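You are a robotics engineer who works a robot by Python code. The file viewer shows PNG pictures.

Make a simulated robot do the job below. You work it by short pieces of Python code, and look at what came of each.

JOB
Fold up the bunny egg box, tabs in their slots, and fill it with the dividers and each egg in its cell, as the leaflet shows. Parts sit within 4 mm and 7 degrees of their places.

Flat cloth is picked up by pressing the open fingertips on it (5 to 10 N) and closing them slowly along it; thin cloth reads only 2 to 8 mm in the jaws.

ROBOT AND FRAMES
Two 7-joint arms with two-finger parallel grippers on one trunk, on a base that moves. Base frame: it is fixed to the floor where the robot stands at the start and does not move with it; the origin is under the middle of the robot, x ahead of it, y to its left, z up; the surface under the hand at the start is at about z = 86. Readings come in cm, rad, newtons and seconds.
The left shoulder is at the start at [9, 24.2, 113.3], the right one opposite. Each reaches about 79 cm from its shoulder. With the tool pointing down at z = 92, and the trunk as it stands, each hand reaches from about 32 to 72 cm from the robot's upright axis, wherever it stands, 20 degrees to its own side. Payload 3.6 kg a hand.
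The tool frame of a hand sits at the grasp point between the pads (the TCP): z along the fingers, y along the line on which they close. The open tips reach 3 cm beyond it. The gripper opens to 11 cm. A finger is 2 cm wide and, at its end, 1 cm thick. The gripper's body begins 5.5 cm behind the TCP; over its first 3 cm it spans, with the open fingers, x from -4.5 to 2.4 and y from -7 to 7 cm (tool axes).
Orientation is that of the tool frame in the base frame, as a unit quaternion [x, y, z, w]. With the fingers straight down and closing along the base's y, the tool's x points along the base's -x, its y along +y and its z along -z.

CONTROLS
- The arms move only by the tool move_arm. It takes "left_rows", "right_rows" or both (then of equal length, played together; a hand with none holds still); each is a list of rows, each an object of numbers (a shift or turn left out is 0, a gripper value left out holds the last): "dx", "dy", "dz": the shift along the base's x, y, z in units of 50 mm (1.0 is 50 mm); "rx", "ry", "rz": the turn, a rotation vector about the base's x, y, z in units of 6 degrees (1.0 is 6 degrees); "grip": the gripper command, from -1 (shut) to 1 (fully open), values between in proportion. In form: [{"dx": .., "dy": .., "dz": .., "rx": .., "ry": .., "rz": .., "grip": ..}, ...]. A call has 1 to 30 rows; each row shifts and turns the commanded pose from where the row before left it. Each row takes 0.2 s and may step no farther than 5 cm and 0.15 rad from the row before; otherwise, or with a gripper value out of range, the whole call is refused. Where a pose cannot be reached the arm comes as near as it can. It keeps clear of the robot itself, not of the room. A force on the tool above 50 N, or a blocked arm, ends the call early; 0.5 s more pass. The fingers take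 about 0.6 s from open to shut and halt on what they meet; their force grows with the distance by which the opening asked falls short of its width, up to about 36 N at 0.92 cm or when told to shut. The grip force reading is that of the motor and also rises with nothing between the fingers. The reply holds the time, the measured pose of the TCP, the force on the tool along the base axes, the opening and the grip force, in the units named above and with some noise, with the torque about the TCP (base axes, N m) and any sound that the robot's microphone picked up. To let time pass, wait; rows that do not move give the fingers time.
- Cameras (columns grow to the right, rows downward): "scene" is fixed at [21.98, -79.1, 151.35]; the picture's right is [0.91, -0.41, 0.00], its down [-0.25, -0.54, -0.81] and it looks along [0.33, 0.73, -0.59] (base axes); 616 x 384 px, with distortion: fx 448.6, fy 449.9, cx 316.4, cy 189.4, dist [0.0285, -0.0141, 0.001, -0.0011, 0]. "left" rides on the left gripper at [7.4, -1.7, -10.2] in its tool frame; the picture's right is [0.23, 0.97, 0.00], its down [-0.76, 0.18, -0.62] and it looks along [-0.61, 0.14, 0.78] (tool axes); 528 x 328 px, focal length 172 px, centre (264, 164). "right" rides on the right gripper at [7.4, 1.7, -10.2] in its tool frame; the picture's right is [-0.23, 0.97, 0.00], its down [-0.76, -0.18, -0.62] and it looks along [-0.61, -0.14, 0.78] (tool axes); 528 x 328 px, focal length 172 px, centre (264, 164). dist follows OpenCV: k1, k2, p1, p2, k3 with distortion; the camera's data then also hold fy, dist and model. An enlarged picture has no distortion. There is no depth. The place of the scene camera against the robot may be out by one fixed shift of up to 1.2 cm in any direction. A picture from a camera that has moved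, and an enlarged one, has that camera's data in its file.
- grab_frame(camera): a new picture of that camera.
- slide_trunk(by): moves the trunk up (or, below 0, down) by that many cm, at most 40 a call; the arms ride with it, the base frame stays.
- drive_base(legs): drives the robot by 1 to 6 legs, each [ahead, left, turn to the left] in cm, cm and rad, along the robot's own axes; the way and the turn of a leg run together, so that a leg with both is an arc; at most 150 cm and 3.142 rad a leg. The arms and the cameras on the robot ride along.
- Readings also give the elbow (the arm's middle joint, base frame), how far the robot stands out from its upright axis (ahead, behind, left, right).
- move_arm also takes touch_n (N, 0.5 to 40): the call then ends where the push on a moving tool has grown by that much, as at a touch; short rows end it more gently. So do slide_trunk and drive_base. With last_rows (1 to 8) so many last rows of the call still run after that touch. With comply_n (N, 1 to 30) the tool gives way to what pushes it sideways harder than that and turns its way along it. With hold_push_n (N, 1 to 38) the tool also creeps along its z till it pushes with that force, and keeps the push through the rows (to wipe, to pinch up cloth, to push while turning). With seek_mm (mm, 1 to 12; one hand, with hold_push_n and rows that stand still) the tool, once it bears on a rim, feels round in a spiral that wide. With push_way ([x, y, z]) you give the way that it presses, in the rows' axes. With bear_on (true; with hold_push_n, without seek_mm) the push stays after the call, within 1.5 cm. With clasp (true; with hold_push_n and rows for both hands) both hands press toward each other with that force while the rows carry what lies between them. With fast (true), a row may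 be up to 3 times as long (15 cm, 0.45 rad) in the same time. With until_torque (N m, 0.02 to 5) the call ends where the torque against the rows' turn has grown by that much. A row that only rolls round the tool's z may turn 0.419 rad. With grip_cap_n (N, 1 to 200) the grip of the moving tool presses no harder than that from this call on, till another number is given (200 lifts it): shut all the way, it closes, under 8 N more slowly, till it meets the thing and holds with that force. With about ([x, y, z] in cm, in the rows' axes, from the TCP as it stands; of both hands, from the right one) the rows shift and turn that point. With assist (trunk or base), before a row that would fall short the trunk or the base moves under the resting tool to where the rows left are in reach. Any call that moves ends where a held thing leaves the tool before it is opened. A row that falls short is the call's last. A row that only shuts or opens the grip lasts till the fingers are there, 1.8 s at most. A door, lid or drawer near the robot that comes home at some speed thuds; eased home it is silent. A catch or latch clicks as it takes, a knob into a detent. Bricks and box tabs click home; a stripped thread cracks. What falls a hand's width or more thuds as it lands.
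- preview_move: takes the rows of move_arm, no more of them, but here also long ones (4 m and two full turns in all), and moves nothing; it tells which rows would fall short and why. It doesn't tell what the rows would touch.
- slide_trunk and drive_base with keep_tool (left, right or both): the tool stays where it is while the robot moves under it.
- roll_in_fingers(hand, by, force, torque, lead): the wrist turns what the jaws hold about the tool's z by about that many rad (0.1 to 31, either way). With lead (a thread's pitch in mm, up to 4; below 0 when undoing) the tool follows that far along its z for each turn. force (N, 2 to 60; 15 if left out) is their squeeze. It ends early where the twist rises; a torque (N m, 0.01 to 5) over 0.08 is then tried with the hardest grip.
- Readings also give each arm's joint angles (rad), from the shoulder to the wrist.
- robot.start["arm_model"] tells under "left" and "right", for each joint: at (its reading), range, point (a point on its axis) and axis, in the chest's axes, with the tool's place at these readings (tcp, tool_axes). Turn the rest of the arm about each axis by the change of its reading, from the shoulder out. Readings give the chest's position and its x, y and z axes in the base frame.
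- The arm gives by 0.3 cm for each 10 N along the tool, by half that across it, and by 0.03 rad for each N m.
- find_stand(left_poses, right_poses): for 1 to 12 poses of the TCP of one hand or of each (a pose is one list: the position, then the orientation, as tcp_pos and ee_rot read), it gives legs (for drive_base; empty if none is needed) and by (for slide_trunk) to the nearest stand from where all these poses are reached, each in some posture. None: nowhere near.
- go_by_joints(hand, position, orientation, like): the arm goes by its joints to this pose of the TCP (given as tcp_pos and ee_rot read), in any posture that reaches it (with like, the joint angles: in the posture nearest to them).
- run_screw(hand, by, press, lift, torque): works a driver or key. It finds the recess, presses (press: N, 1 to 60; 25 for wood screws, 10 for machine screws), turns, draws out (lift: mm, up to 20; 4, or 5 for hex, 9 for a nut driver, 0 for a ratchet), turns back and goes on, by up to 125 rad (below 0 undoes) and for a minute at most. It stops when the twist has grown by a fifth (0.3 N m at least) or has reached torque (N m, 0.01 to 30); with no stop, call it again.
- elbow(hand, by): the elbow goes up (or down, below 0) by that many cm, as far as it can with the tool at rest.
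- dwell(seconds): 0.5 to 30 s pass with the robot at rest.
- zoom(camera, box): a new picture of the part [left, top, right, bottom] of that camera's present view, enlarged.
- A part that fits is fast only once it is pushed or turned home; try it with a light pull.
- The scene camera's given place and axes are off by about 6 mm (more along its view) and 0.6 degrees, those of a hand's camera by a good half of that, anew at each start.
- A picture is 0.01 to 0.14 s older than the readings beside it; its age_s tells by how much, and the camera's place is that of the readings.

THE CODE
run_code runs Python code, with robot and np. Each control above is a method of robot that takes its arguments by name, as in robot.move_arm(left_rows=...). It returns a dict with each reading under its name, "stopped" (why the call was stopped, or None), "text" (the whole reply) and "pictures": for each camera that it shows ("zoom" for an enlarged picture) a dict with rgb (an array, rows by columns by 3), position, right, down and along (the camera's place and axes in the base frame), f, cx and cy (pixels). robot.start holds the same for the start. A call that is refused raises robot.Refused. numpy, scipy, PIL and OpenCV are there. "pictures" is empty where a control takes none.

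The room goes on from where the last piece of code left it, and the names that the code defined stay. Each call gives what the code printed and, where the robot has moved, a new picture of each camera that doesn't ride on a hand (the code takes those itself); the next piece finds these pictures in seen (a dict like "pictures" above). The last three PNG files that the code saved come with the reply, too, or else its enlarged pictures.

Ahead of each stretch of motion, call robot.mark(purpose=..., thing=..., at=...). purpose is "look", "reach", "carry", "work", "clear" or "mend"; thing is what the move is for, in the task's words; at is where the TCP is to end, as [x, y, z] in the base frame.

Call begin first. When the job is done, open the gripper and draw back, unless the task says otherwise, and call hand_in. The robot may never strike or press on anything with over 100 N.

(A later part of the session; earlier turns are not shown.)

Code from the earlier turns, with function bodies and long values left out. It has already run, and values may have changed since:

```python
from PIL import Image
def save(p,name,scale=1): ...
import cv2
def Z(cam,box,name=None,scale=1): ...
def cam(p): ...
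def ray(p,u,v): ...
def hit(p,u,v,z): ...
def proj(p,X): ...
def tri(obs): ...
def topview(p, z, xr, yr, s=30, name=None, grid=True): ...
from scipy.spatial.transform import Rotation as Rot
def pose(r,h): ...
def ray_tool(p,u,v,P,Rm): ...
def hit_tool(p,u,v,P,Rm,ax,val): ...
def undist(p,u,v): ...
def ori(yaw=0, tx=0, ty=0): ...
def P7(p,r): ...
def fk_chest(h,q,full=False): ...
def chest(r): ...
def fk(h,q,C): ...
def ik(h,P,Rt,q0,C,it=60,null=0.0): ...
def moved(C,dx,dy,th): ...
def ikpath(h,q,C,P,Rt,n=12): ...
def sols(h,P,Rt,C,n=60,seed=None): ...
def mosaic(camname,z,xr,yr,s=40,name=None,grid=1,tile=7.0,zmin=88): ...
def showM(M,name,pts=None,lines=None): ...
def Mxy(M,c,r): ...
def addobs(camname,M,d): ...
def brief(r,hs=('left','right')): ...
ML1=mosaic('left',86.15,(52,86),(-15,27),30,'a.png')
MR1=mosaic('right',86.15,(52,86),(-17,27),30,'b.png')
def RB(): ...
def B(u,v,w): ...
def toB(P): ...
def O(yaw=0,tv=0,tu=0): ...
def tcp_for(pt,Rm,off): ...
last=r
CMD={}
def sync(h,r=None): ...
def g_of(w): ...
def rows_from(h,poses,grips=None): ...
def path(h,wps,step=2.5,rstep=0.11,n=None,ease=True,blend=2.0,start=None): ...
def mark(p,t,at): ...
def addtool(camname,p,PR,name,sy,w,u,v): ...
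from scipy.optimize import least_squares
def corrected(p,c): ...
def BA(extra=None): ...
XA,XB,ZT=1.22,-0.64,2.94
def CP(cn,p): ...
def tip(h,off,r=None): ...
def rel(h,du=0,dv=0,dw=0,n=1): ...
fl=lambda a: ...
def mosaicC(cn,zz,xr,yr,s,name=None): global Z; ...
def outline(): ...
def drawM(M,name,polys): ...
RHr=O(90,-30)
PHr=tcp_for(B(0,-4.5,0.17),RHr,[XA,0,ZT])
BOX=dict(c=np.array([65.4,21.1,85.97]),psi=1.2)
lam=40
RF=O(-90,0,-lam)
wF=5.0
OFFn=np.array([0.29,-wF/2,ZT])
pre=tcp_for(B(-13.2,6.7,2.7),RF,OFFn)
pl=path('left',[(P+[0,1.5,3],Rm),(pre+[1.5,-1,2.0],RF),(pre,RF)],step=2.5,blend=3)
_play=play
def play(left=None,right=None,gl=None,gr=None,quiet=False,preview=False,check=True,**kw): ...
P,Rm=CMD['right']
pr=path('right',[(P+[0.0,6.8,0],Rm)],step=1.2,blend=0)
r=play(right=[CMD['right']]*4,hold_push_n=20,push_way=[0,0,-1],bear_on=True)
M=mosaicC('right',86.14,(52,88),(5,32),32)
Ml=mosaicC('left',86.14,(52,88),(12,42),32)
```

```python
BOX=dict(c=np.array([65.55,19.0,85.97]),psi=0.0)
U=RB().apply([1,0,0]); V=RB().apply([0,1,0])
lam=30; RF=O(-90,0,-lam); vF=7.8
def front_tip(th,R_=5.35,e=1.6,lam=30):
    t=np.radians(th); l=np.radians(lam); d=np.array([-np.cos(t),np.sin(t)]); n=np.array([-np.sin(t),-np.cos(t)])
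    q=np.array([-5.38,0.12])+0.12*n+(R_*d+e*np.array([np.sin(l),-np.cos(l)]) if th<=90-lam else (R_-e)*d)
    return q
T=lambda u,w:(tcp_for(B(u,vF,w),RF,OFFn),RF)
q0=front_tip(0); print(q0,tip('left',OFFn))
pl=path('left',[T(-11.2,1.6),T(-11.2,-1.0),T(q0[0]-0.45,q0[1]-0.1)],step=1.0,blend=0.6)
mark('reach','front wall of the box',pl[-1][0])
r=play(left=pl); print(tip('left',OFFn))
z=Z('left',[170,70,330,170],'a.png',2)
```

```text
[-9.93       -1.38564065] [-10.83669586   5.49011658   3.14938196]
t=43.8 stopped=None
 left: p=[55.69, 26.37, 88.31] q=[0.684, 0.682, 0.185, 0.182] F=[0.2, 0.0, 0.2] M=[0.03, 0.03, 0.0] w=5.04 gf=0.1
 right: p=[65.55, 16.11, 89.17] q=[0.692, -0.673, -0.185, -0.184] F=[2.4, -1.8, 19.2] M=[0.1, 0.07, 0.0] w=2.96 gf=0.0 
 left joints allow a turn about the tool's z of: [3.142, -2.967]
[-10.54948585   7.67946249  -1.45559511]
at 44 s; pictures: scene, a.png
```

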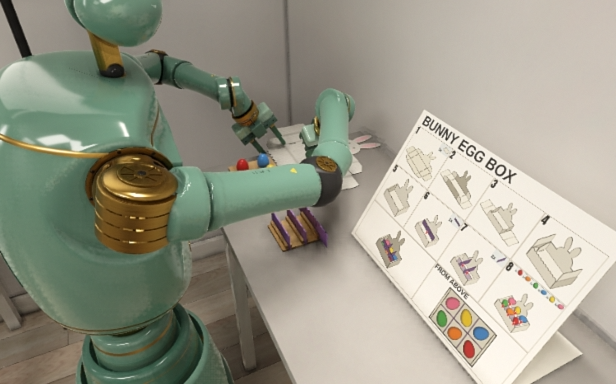

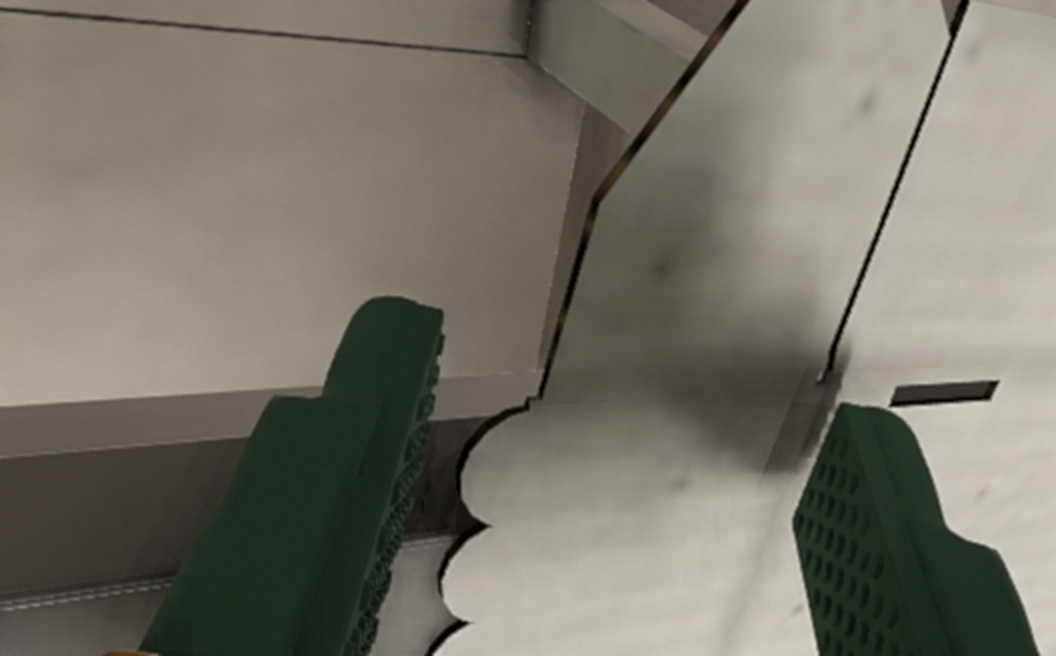

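```python
pl=[T(q0[0]-0.1,q0[1]-0.05)]+[T(*(front_tip(t)+[0.08,0])) for t in (2,6,11,17,24,31,39,47,55)]
mark('work','front wall (fold up)',pl[-1][0])
r=play(left=pl+[pl[-1]]*2,touch_n=12); print(tip('left',OFFn))
save(robot.grab_frame(camera='left')['pictures']['left'],'b.png',2); save(robot.grab_frame(camera='right')['pictures']['right'],'c.png',2);
```

```text
t=46.8 stopped=None
 left: p=[58.45, 26.49, 92.86] q=[0.684, 0.682, 0.185, 0.182] F=[-0.8, 0.1, -1.3] M=[0.0, 0.05, -0.02] w=5.03 gf=1.1
 right: p=[65.56, 16.12, 89.16] q=[0.692, -0.673, -0.186, -0.185] F=[2.8, -1.8, 21.7] M=[0.04, 0.09, -0.02] w=2.96 gf=0.1 
 left joints allow a turn about the tool's z of: [3.142, -2.793]
[-7.78948585  7.79946249  3.09440489]
at 47 s; pictures: scene, b.png, c.png
```

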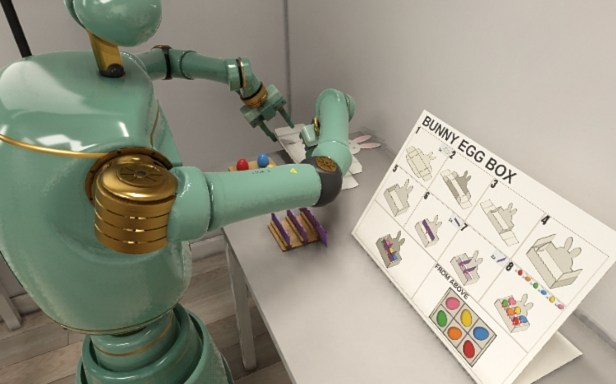

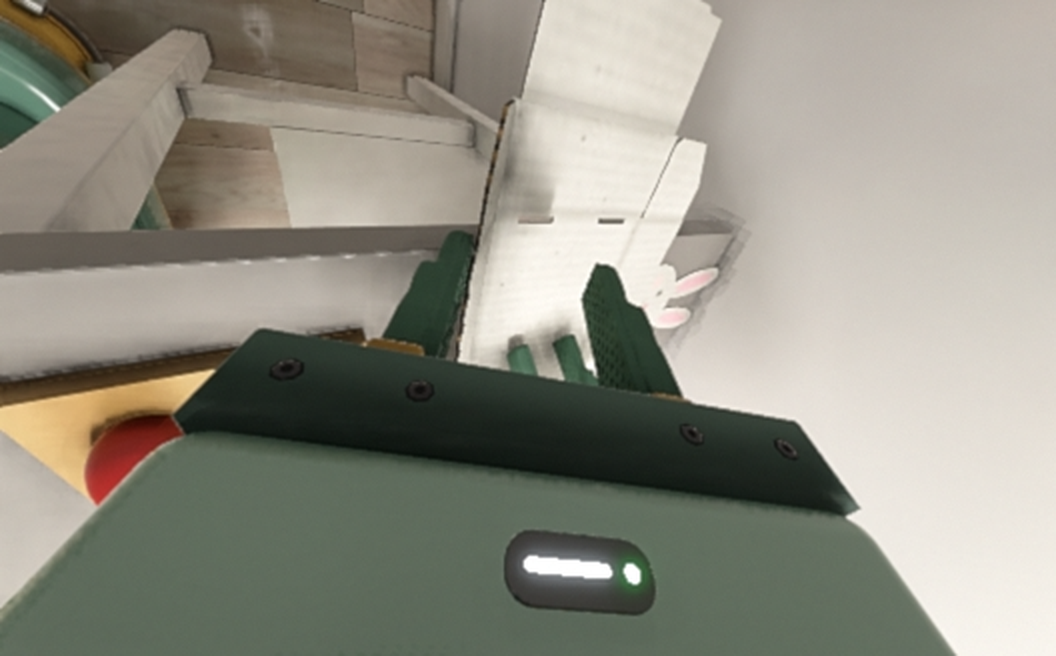

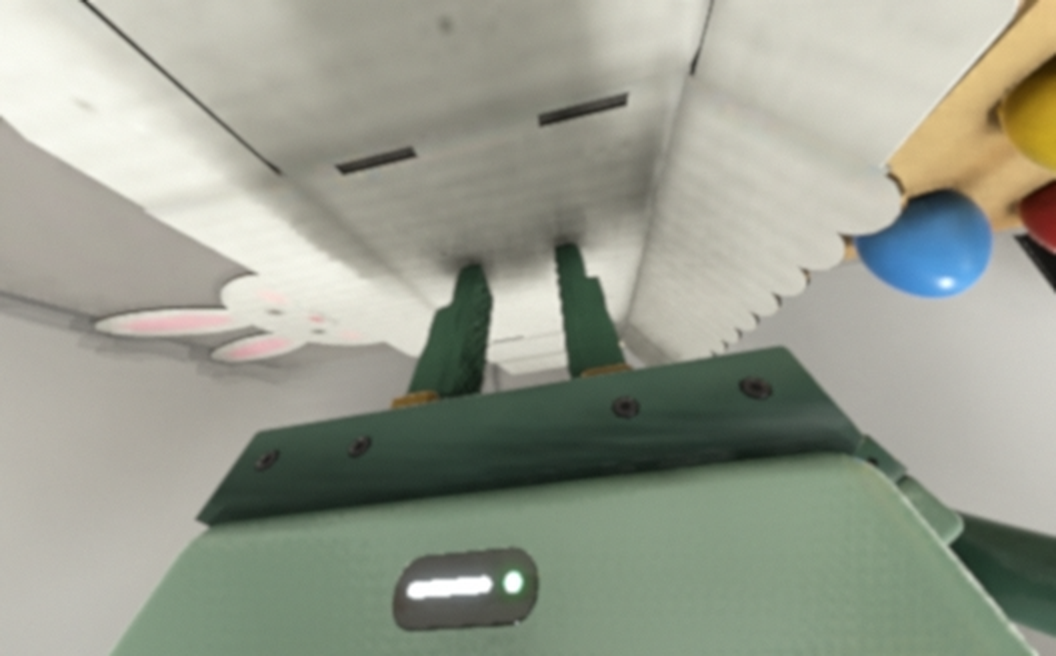

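```python
HZ=0.085; bH=5.38; aH=8.24
def rotabout(P,o,ax,deg): return Rot.from_rotvec(np.radians(deg)*np.array(ax,float)).apply(np.asarray(P,float)-o)+o
A0=dict(F=0,K=0,FL=0,FR=0,KL=0,KR=0,L1=0,L2=0,L3=0,R1=0,R2=0,R3=0)
ANG=dict(A0)
E1,E2=13.1,13.65
def place(panel,pts,A,w=HZ):
    P=np.array([[u,v,w] for u,v in pts],float)
    if panel[0] in 'FK':
        su=-1 if panel[0]=='F' else 1
        if len(panel)==2:
            sv=1 if panel[1]=='L' else -1
            P=rotabout(P,np.array([0,sv*8.2,HZ]),[sv,0,0],A[panel])
        P=rotabout(P,np.array([su*bH,0,HZ]),[0,-su,0],A[panel[0]])
    elif panel[0] in 'LR':
        sv=1 if panel[0]=='L' else -1; k=int(panel[1])
        for j,e in ((3,E2),(2,E1),(1,aH)):
            if j<=k: P=rotabout(P,np.array([0,sv*e,HZ]),[sv,0,0],A[panel[0]+str(j)])
    return P
def panels():
    D={}
    D['B']=[(-bH,-aH),(-bH,aH),(bH,aH),(bH,-aH)]
    sc=[(-9.9-0.8*np.sin(t),-8.15+1.63*(i+.5)-0.815*np.cos(t)) for i in range(10) for t in np.linspace(0,np.pi,5)]
    D['F']=[(-bH,8.2),(-bH,-8.2)]+sc
    hd=[(10.1,4.39),(11.8,4.2),(13,3.4),(13.8,2.35),(15.2,3.2),(17,3.7),(19,3.65),(20.25,2.75),(19,1.5),(17,0.8),(14.35,0.65)]
    D['K']=[(bH,-8.2),(bH,8.2),(10.09,8.2)]+hd+[(u,-v) for u,v in hd[::-1]]+[(10.09,-8.2)]
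    for nm,su in(('F',-1),('K',1)):
        for s_,sv in(('L',1),('R',-1)):
            D[nm+s_]=[(su*u,sv*v) for u,v in [(5.55,8.2),(9.92,8.2),(9.9,10.7),(8.37,13.15),(5.85,13.15),(5.55,12.8)]]
    for s_,sv in(('L',1),('R',-1)):
        D[s_+'1']=[(-5.42,sv*aH),(-5.42,sv*E1),(5.42,sv*E1),(5.42,sv*aH)]
        D[s_+'2']=[(-5.1,sv*E1),(-5.08,sv*E2),(5.08,sv*E2),(5.1,sv*E1)]
        D[s_+'3']=[(-5.08,sv*E2),(-4.87,sv*18.21),(4.87,sv*18.21),(5.08,sv*E2)]
    return D
PAN=panels()
def toW(P): return BOX['c']+RB().apply(P)
def overlay(p,name,A=None,scale=2,only=None,extra=None):
    A=A or ANG; im=np.array(save(p,name,scale))
    polys=[toW(place(k,pts+[pts[0]],A)) for k,pts in PAN.items() if not only or k in only]+(extra or [])
    for P in polys:
        Pd=np.vstack([np.linspace(a,b,6) for a,b in zip(P,P[1:])]); ok=(Pd-p['position'])@p['along']>0.5
        q=(proj(p,Pd)+0.5)*scale-0.5
        for i in range(len(q)-1):
            if ok[i] and ok[i+1] and np.abs(q[i:i+2]).max()<5000: cv2.line(im,tuple(np.round(q[i]*8).astype(int)),tuple(np.round(q[i+1]*8).astype(int)),(0,110,255),1,cv2.LINE_AA,3)
    Image.fromarray(im).save(name)
def G(cn): return CP(cn,robot.grab_frame(camera=cn)['pictures'][cn])
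def ZC(cn,box): return CP(cn,Z(cn,box))
def solveang(p,px,panel,pt,key=None,A=None,rng=(-10,135)):
    A=dict(A or ANG); key=key or panel; o,d=ray(p,*px); best=[]
    for a in np.arange(*rng,0.5):
        A[key]=a; X=toW(place(panel,[pt],A))[0]; best.append((np.linalg.norm(np.cross(X-o,d)),a))
    e,a=min(best); return a,round(e,2)
pl=[T(*(front_tip(t))) for t in (63,73,84,94,102,107,109)]
mark('work','front wall (fold up)',pl[-1][0])
r=play(left=pl+[pl[-1]]*2,touch_n=10); print(tip('left',OFFn))
ANG['F']=109; pa=G('right'); overlay(pa,'a.png')
pl=[T(*(front_tip(t))) for t in (102,90,78,72)]
mark('clear','front wall',pl[-1][0])
r=play(left=pl); print(tip('left',OFFn))
ANG['F']=90; pb=G('right'); overlay(pb,'b.png'); pc=G('left'); overlay(pc,'c.png')
```

```text
t=49.0 stopped=None
 left: p=[61.85, 26.57, 93.58] q=[0.684, 0.682, 0.185, 0.182] F=[-3.0, 0.2, 1.3] M=[0.0, 0.09, -0.02] w=5.03 gf=0.6
 right: p=[65.56, 16.12, 89.16] q=[0.691, -0.673, -0.185, -0.186] F=[0.9, -1.2, 20.3] M=[0.07, 0.09, 0.0] w=2.96 gf=0.0 
 left joints allow a turn about the tool's z of: [2.967, -2.967]
[-4.38948585  7.87946249  3.81440489]
t=50.8 stopped=None
 left: p=[59.53, 26.51, 93.36] q=[0.684, 0.682, 0.185, 0.182] F=[-0.6, 0.9, 0.3] M=[0.02, 0.05, 0.02] w=5.05 gf=0.4
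 right: p=[65.57, 16.12, 89.16] q=[0.691, -0.674, -0.187, -0.185] F=[1.3, -2.5, 20.5] M=[0.05, 0.05, 0.01] w=2.96 gf=0.0 
 left joints allow a turn about the tool's z of: [2.967, -2.793]
[-6.70948585  7.81946249  3.59440489]
at 51 s; pictures: scene, a.png, b.png, c.png
```

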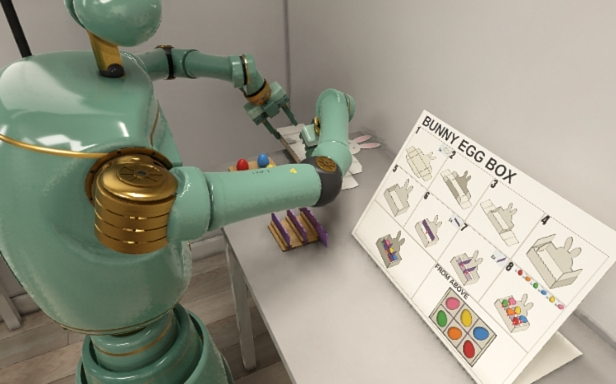

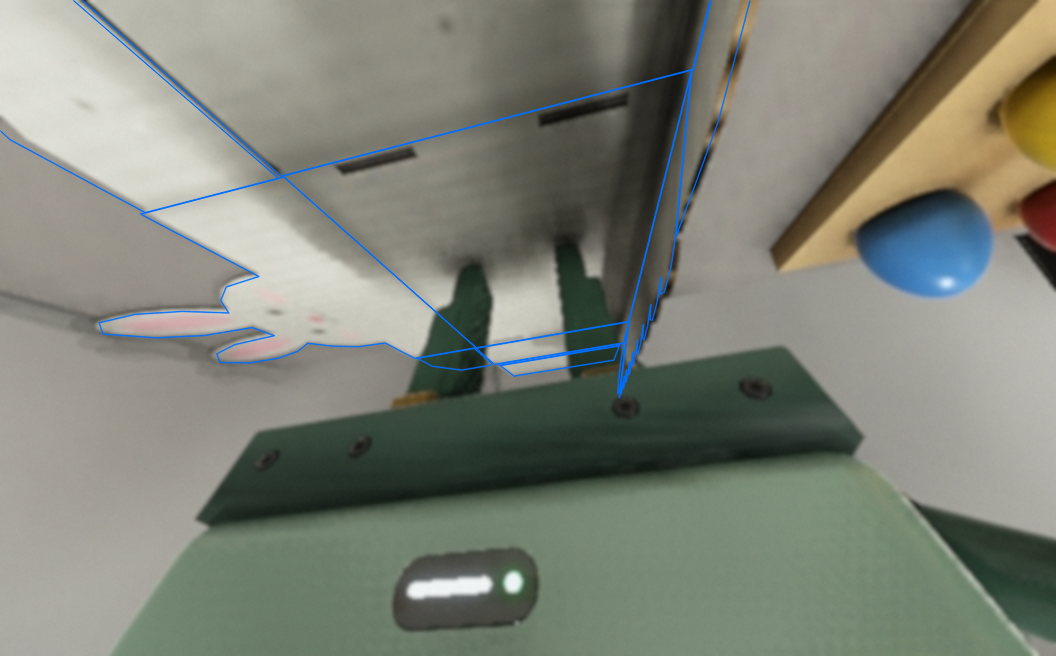

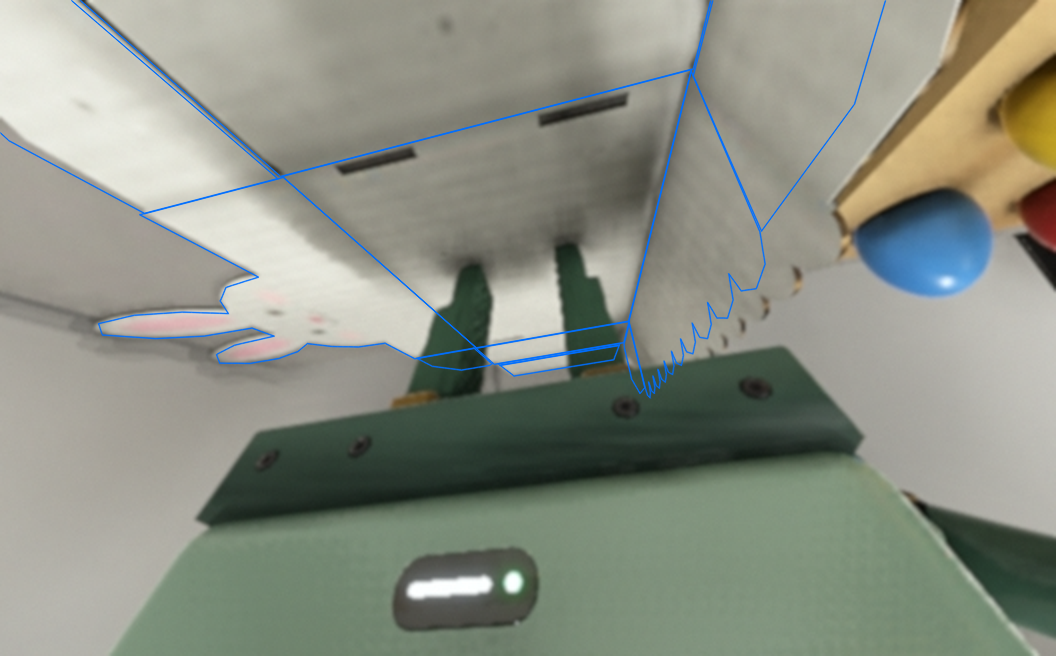

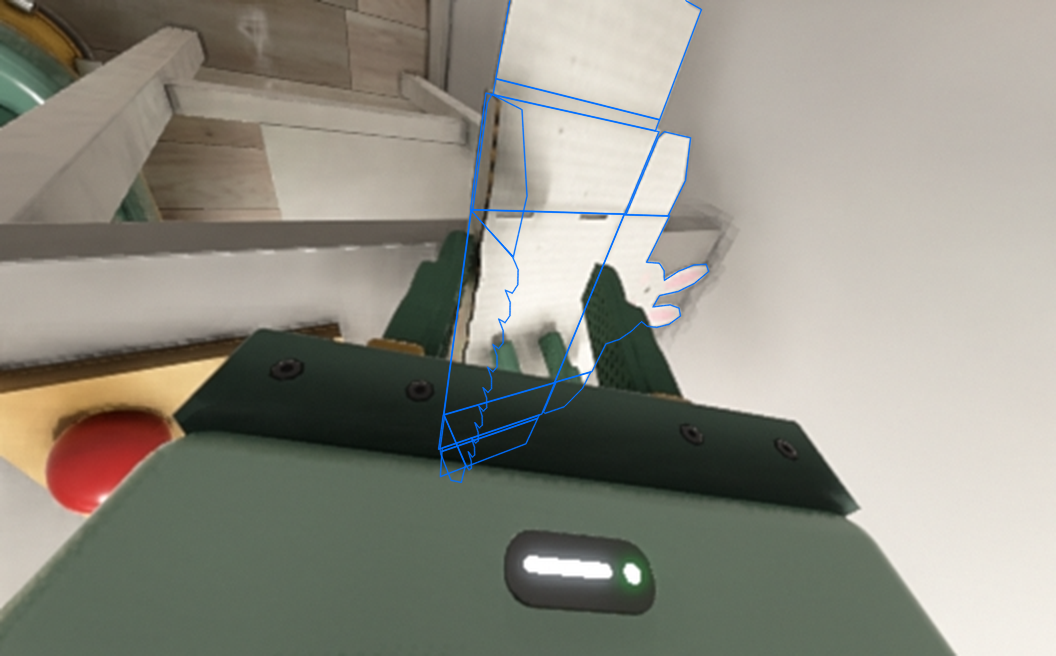

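```python
print('now',solveang(pb,(832/2,203/2),'F',(-9.92,-8.2)),'before',solveang(pa,(678/2,233/2),'F',(-9.92,-8.2)))
pl=[T(*(front_tip(t))) for t in (63,54,48)]
mark('clear','front wall',pl[-1][0])
r=play(left=pl+[pl[-1]]*2); print(tip('left',OFFn))
ANG['F']=65; pb=G('right'); overlay(pb,'b.png'); z=ZC('left',[170,70,330,170]); save(z,'c.png',2);
```

```text
now (np.float64(73.0), np.float64(0.06)) before (np.float64(108.5), np.float64(0.06))
t=52.0 stopped=None
 left: p=[58.03, 26.5, 92.41] q=[0.684, 0.681, 0.186, 0.182] F=[0.1, 0.5, 0.4] M=[0.03, -0.01, 0.02] w=5.04 gf=0.0
 right: p=[65.57, 16.12, 89.16] q=[0.691, -0.674, -0.187, -0.185] F=[1.2, -2.2, 20.9] M=[0.08, 0.04, 0.01] w=2.96 gf=0.2 
 left joints allow a turn about the tool's z of: [3.142, -2.793]
[-8.20259581  7.81673462  2.64375947]
at 52 s; pictures: scene, b.png, c.png
```

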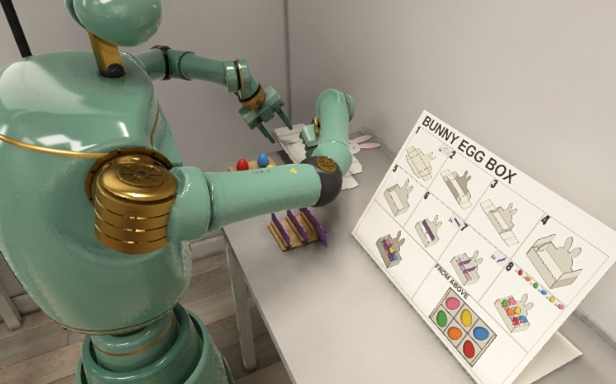

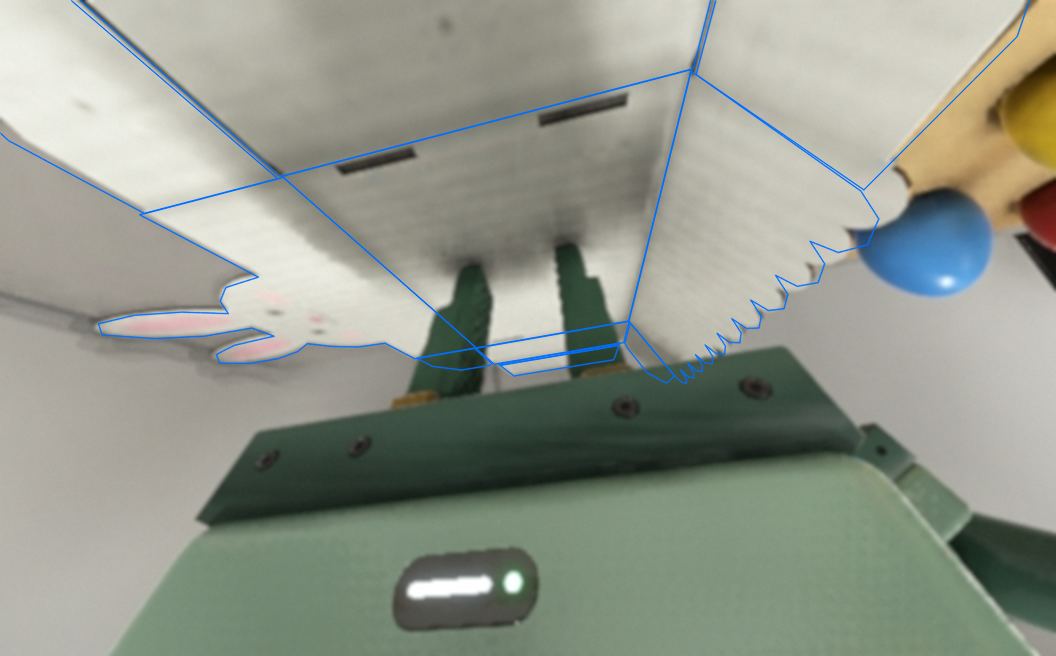

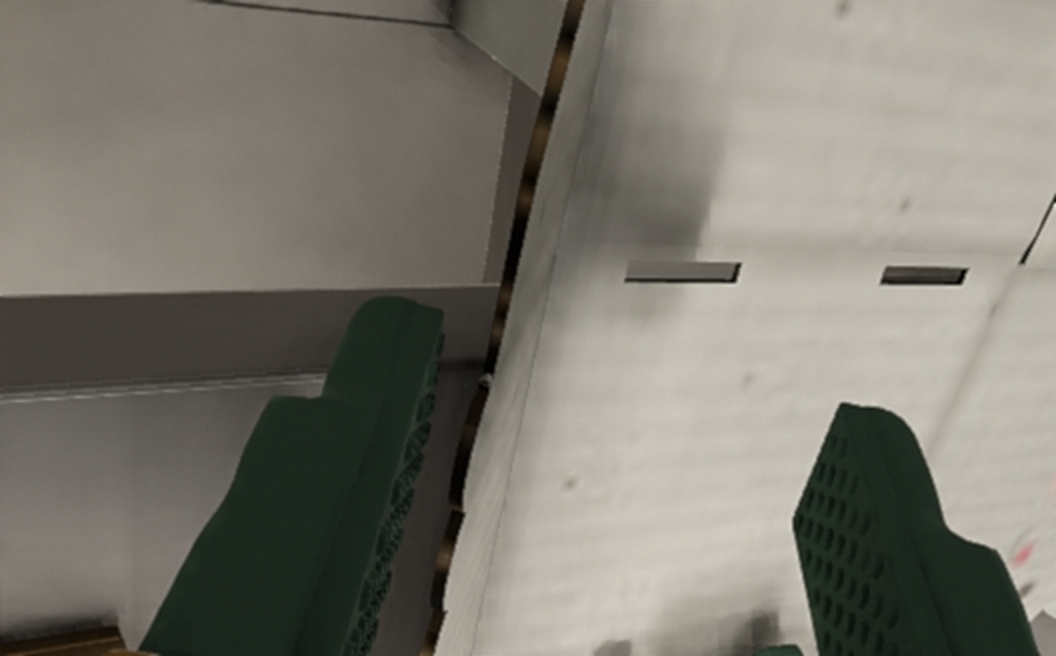

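```python
print(solveang(pb,(893/2,168/2),'F',(-9.92,-8.2)))
def regrip_hold(h,uvw,Rm,lift=0.7,g=None,force=20,via=None):
    sync(h); P,R0=CMD[h]; Pt=tcp_for(B(*uvw),Rm,[XA,0,ZT])
    mark('reach','base of the box (to hold it down)',Pt)
    ps=path(h,[(P+[0,0,lift],R0)]+(via or [])+[(Pt+[0,0,lift+0.1],Rm),(Pt+[0,0,0.15],Rm)],step=1.3,blend=0.6)
    play(**{h:ps,'g'+h[0]:None if g is None else [None]+[g_of(g)]},quiet=True)
    mark('work','base of the box (hold it down)',Pt)
    r=play(**{h:[CMD[h]]*4},hold_push_n=force,push_way=[0,0,-1],bear_on=True); print(tip(h,[XA,0,ZT]))
RHr=O(90,-30)
regrip_hold('right',(3.3,-2.3,0.17),RHr)
pl=[T(*(front_tip(t))) for t in (58,72,88,104,117,128,137,143,145)]
mark('work','front wall (overfold so that it stays up)',pl[-1][0])
r=play(left=pl+[pl[-1]]*3,touch_n=12); print(tip('left',OFFn))
ANG['F']=145; pa=G('right'); overlay(pa,'a.png'); pc=G('left'); overlay(pc,'b.png')
```

```text
(np.float64(56.0), np.float64(0.05))
t=54.6 stopped=None
 left: p=[57.9, 26.58, 92.56] q=[0.684, 0.681, 0.186, 0.182] F=[-0.4, 0.2, 1.4] M=[0.03, 0.01, 0.04] w=5.04 gf=0.0
 right: p=[68.52, 16.23, 89.25] q=[0.684, -0.682, -0.183, -0.183] F=[-7.9, -3.7, 21.2] M=[0.02, 0.16, 0.04] w=2.94 gf=0.0 
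 right joints allow a turn about the tool's z of: [3.665, -2.618]
[ 2.97118101 -2.35662956  0.12387524]
t=58.2 stopped=None
 left: p=[63.8, 26.47, 92.39] q=[0.684, 0.682, 0.185, 0.182] F=[-0.5, 0.2, 2.2] M=[0.02, 0.03, -0.03] w=5.04 gf=0.5
 right: p=[68.53, 16.24, 89.25] q=[0.684, -0.682, -0.183, -0.182] F=[-6.7, -3.3, 19.8] M=[0.03, 0.19, 0.08] w=2.94 gf=0.1 
 left joints allow a turn about the tool's z of: [2.967, -2.967]
[-2.43948585  7.77946249  2.62440489]
at 58 s; pictures: scene, a.png, b.png
```

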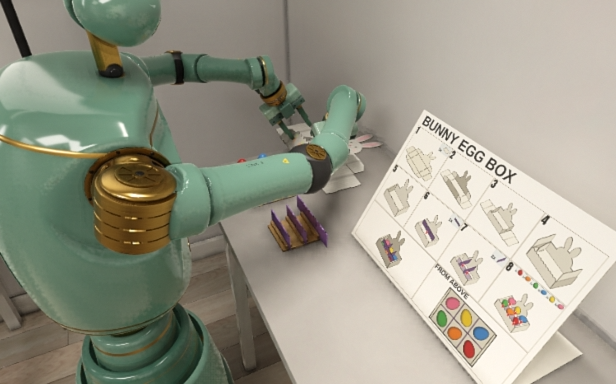

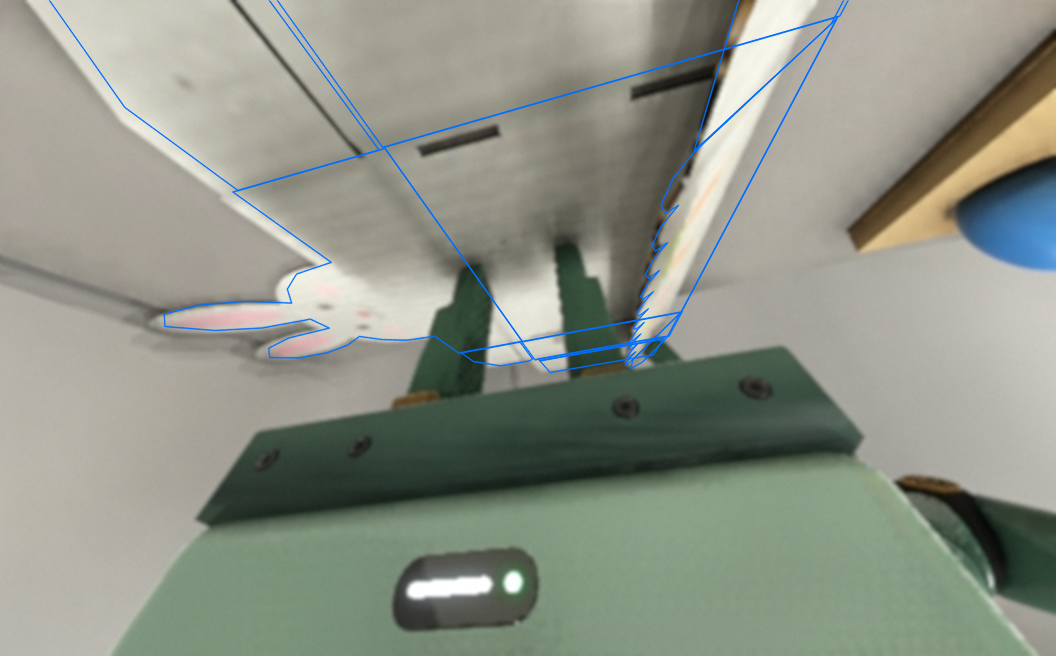

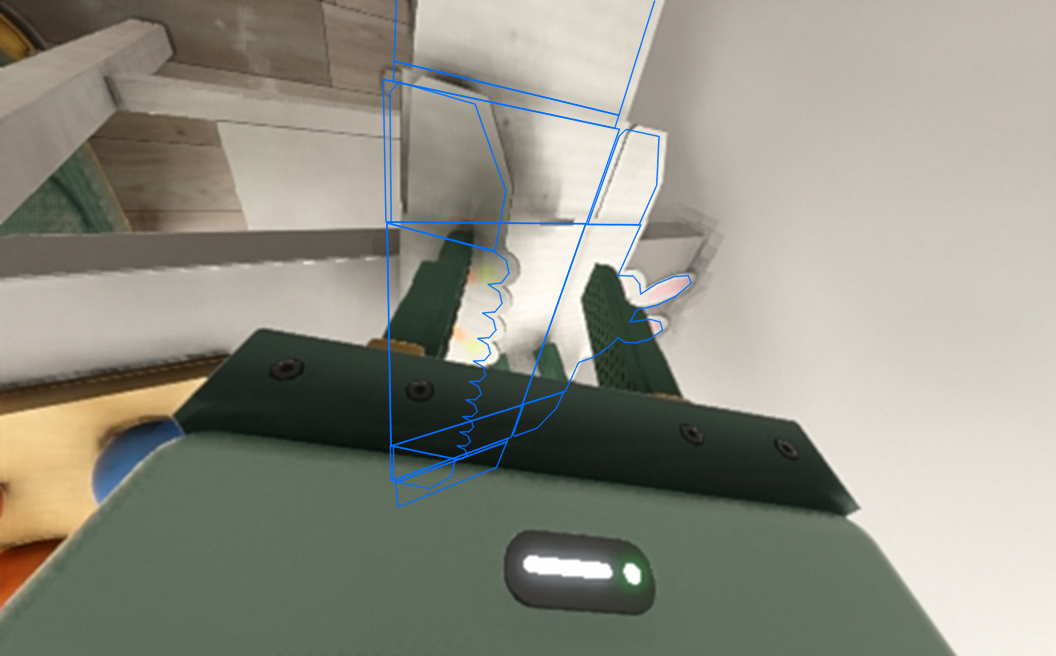

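```python
def sync(h,r=None):
    r=r or last; P,Rm=pose(r,h); F=np.array(r[h+'_contact_force'],float)
    if np.linalg.norm(F)>2.5:
        zt=Rm.apply([0,0,1]); Fa=zt*(F@zt); P=P-0.03*Fa-0.015*(F-Fa)
    CMD[h]=(P,Rm)
def fitbox(picks,angs=(),posefit=True,sc=2,apply=True,zfit=False):
    global U,V
    c0=BOX['c'].copy(); ps0=BOX['psi']
    def res(x):
        c=c0+[x[0],x[1],0]; Rz=Rot.from_euler('z',ps0+x[2],degrees=True); A=dict(ANG); A.update(dict(zip(angs,x[3:]))); out=[]
        for pk in picks:
            p,px,pan,pt=pk[:4]; w=pk[4] if len(pk)>4 else 0.17
            X=c+Rz.apply(place(pan,[pt],A,w)[0]); o,d=ray(p,(px[0]+.5)/sc-.5,(px[1]+.5)/sc-.5); out+=list(np.cross(X-o,d))
        out+=list(x[:3]*(0.003 if posefit else 100))+list((x[3:]-np.array([ANG[a] for a in angs]))*1e-4)
        return np.array(out)
    s=least_squares(res,np.r_[0,0,0,[ANG[a] for a in angs]]); x=s.x
    e=np.linalg.norm(s.fun[:3*len(picks)].reshape(-1,3),axis=1)
    print('box',(c0[:2]+x[:2]).round(2),round(ps0+x[2],2),dict(zip(angs,x[3:].round(1))),'err',e.round(2))
    if apply:
        BOX['c']=c0+[x[0],x[1],0]; BOX['psi']=ps0+x[2]; ANG.update(dict(zip(angs,x[3:])))
        U=RB().apply([1,0,0]); V=RB().apply([0,1,0])
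fitbox([(pa,(460,141),'B',(2.85,-7.975)),(pa,(223,195),'K',(10.09,-8.2)),(pa,(150,320),'K',(20.25,-2.75)),(pa,(325,306),'K',(12.3,-1.41)),(pa,(363,327),'K',(12.3,1.41)),(pa,(362,156),'B',(5.46,-8.25)),
        (pc,(558,222),'B',(2.85,7.975)),(pc,(666,133),'KL',(8.37,13.15)),(pc,(696,152),'F',(-9.92,-8.2))][:8]+[(pa,(696,152),'F',(-9.92,-8.2),0.085)],('F',))
print(tip('left',OFFn))
```

```text
box [66.02 19.09] -0.69 {'F': np.float64(140.8)} err [0.19 0.09 0.39 0.08 0.07 0.17 0.28 0.27 0.28]
[-3.00281025  7.65655762  2.62440489]
at 58 s; pictures: none, as the robot has not moved
```

```python
sync('left')
pl=[T(*(front_tip(t))) for t in (132,115,97,80,68,63)]
mark('clear','front wall',pl[-1][0])
r=play(left=pl); print(tip('left',OFFn))
ANG['F']=80; pb=G('right'); overlay(pb,'a.png'); z=ZC('left',[170,70,330,170]); save(z,'b.png',2); z2=ZC('right',[290,0,490,125]); overlay(z2,'c.png')
```

```text
t=60.1 stopped=None
 left: p=[59.57, 26.71, 92.93] q=[0.684, 0.682, 0.183, 0.183] F=[-0.3, -0.2, -0.3] M=[-0.01, -0.01, 0.02] w=5.04 gf=0.1
 right: p=[68.53, 16.24, 89.25] q=[0.684, -0.682, -0.183, -0.182] F=[-7.2, -2.1, 20.3] M=[0.05, 0.19, 0.05] w=2.94 gf=0.1 
 left joints allow a turn about the tool's z of: [2.967, -2.967]
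[-7.24008105  7.8309919   3.16411697]
at 60 s; pictures: scene, a.png, b.png, c.png
```

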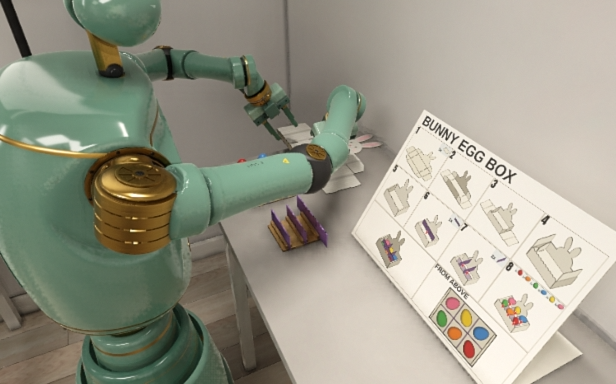

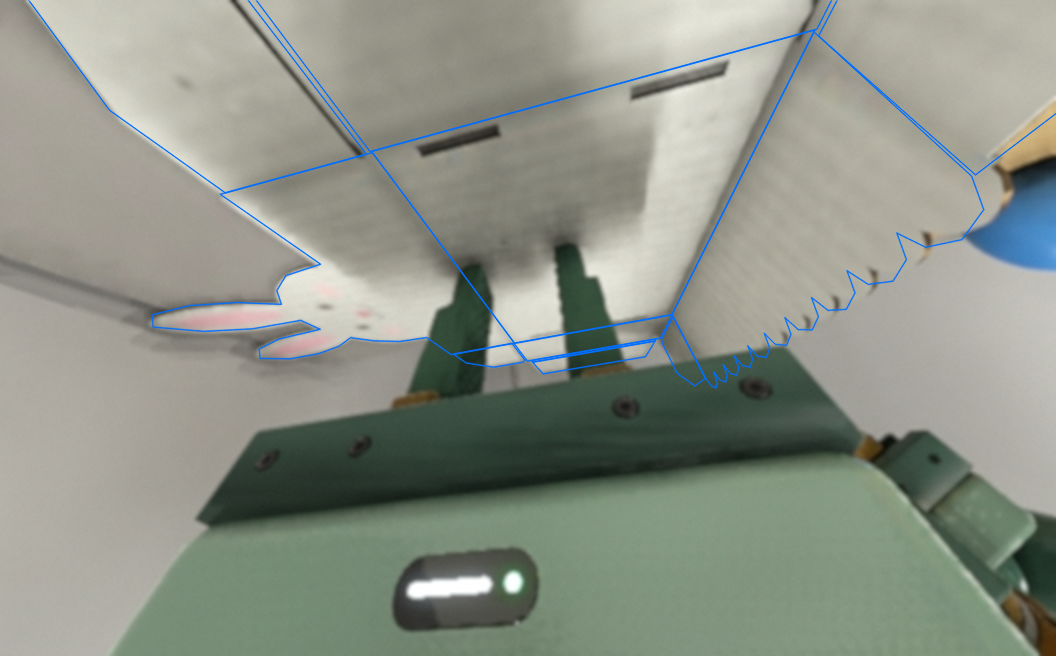

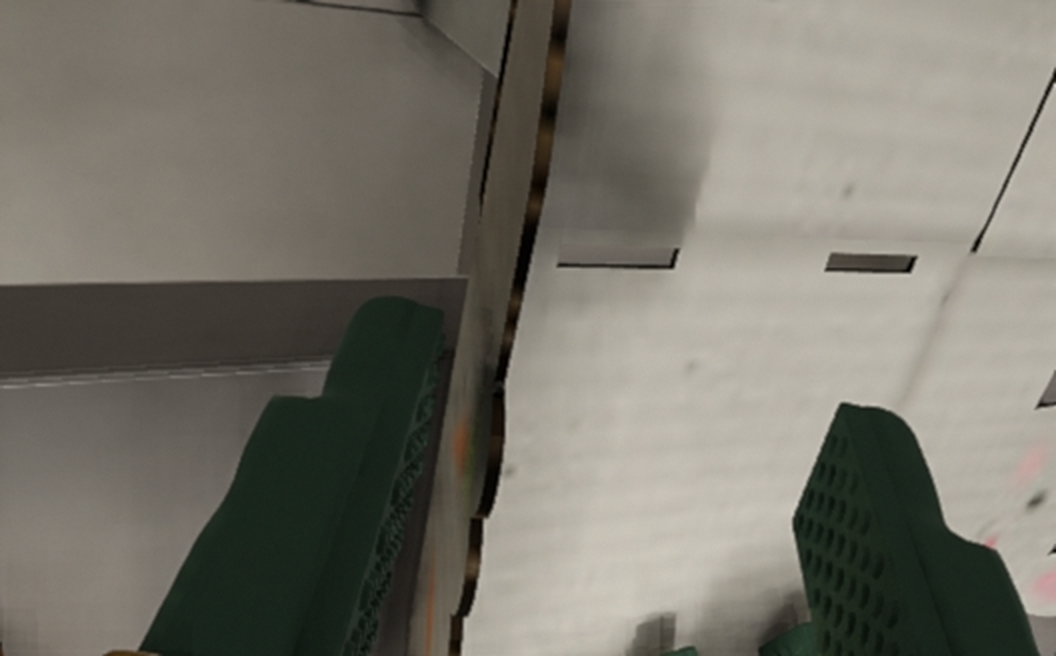

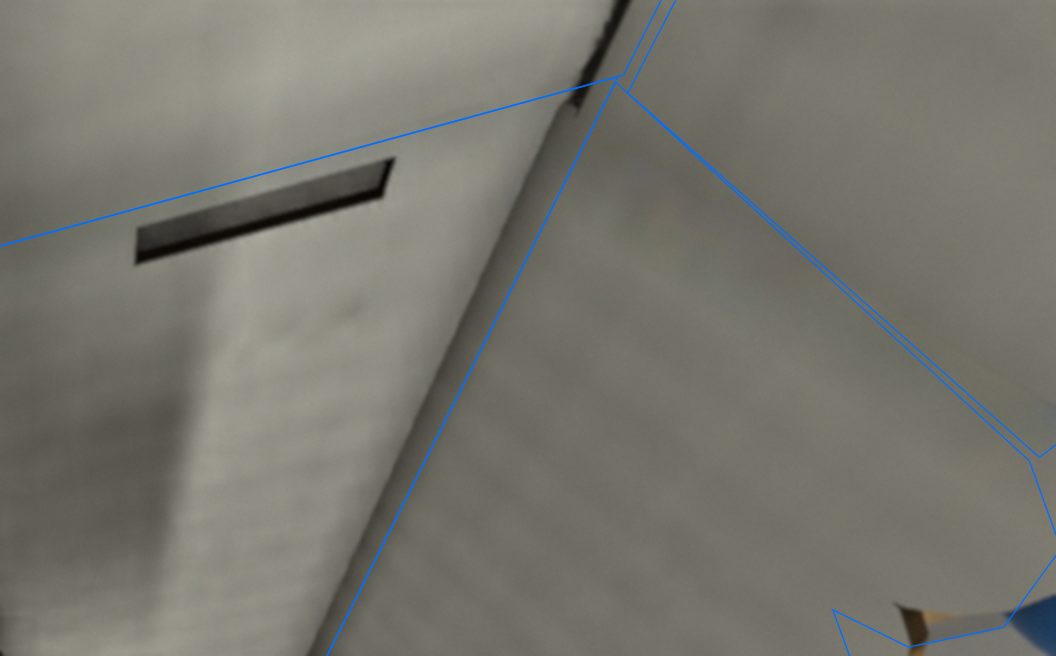

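```python
fitbox([(z2,(262,212),'B',(-2.85,-7.975)),(pb,(459,140),'B',(2.85,-7.975)),(z,(871,262),'B',(2.85,7.975)),(z,(677,258),'B',(-1.72,7.975)),(pb,(325,306),'K',(12.3,-1.41)),(pb,(223,195),'K',(10.09,-8.2)),
        (pb,(990,161),'F',(-9.92,-8.2)),(z,(500,385),'F',(-9.92,8.2),0.085)],('F',))
print(solveang(pa,(696/2,152/2),'F',(-9.92,-8.2),rng=(100,170)))
pc=G('left'); overlay(z,'a.png'); overlay(pb,'b.png')
```

```text
box [66.17 19.21] -0.51 {'F': np.float64(69.0)} err [0.16 0.1  0.12 0.08 0.17 0.21 0.13 0.07]
(np.float64(139.0), np.float64(0.46))
at 60 s; pictures: a.png, b.png
```

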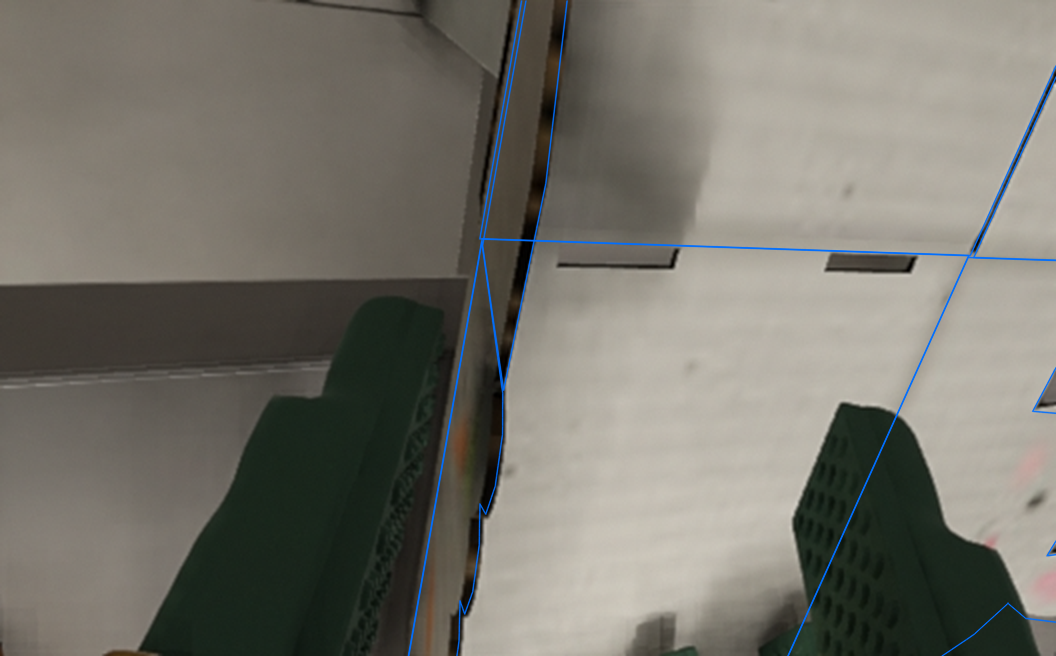

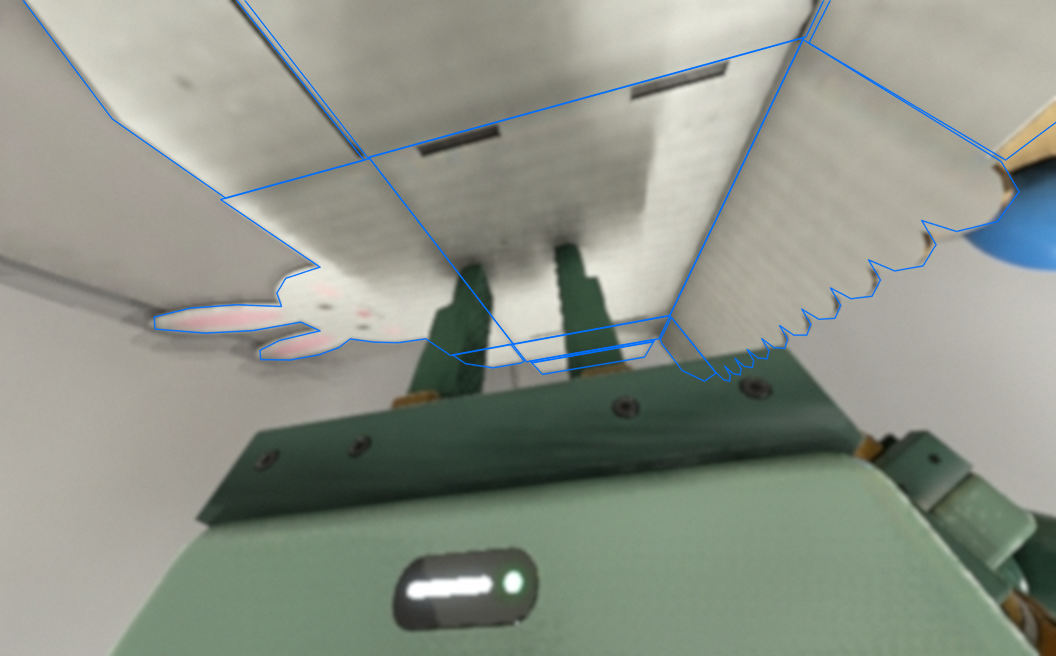

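```python
ANG['F']=70
RHr=O(90,-30)
regrip_hold('right',(-2.4,-6.8,0.17),RHr,lift=0.8,g=2.0,force=25)
OFFf=np.array([0.29,5.5,ZT])
def back_tip(th,lam,R_=4.7,e=1.45):
    t=np.radians(th); l=np.radians(lam); d=np.array([np.cos(t),np.sin(t)]); n=np.array([np.sin(t),-np.cos(t)])
    return np.array([5.38,0.12])+0.12*n+(R_*d+e*np.array([-np.sin(l),-np.cos(l)]) if th<=90-lam else (R_-e)*d)
def TK(u,w,v,lam,tv): Rm=O(-90,tv,lam); return (tcp_for(B(u,v,w),Rm,OFFf),Rm)
sync('left'); P,Rm=CMD['left']
q0=back_tip(0,18); print(q0)
pl=path('left',[(P+[-0.8,0,3.5],Rm),TK(7.0,6.0,7.9,5,0),TK(10.5,1.5,7.95,18,0),TK(10.5,-0.9,7.95,18,0),TK(q0[0]+0.45,q0[1]-0.05,7.95,18,0)],step=1.6,blend=0.8)
print(len(pl)); play(left=pl,preview=True)
pb=G('right'); overlay(pb,'b.png')
```

```text
t=63.1 stopped=None
 left: p=[59.62, 26.6, 92.91] q=[0.684, 0.682, 0.182, 0.183] F=[0.6, -0.3, -0.4] M=[0.02, 0.02, -0.04] w=5.04 gf=0.2
 right: p=[63.95, 11.69, 89.26] q=[-0.68, 0.685, 0.183, 0.187] F=[0.0, -1.9, 25.3] M=[0.11, 0.08, 0.02] w=2.04 gf=0.0 
 right joints allow a turn about the tool's z of: [3.665, -2.967]
[-2.14171092 -7.10674788  0.13636537]
[ 9.63192536 -1.37903195]
18
every row is in reach
at 63 s; pictures: scene, b.png
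```

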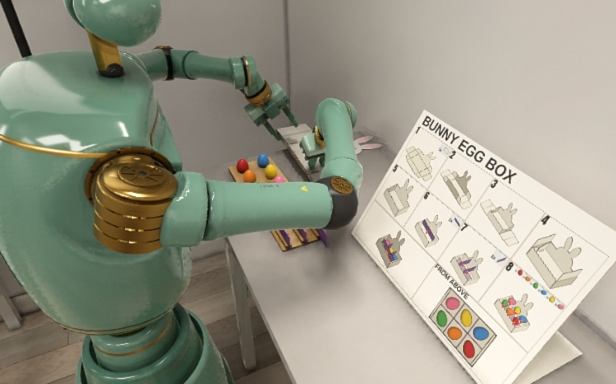

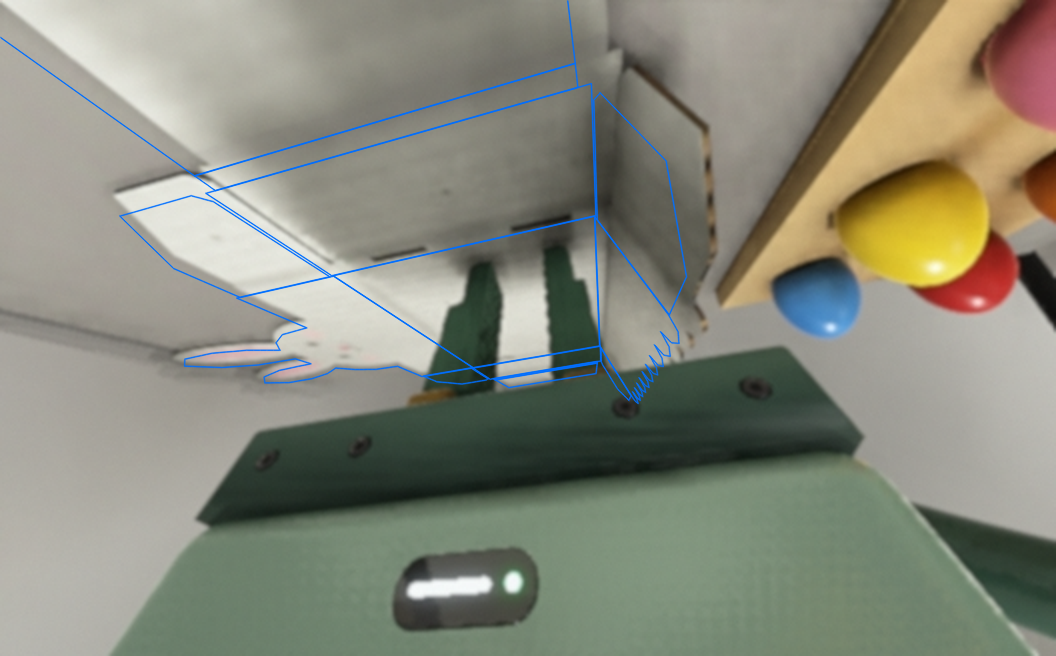

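```python
Ml=mosaicC('left',86.14,(56,88),(12,40),36); drawM(Ml,'b.png',outline())
M=mosaicC('right',86.14,(56,88),(2,26),36); drawM(M,'a.png',outline())
```

```text
at 63 s; pictures: b.png, a.png
```

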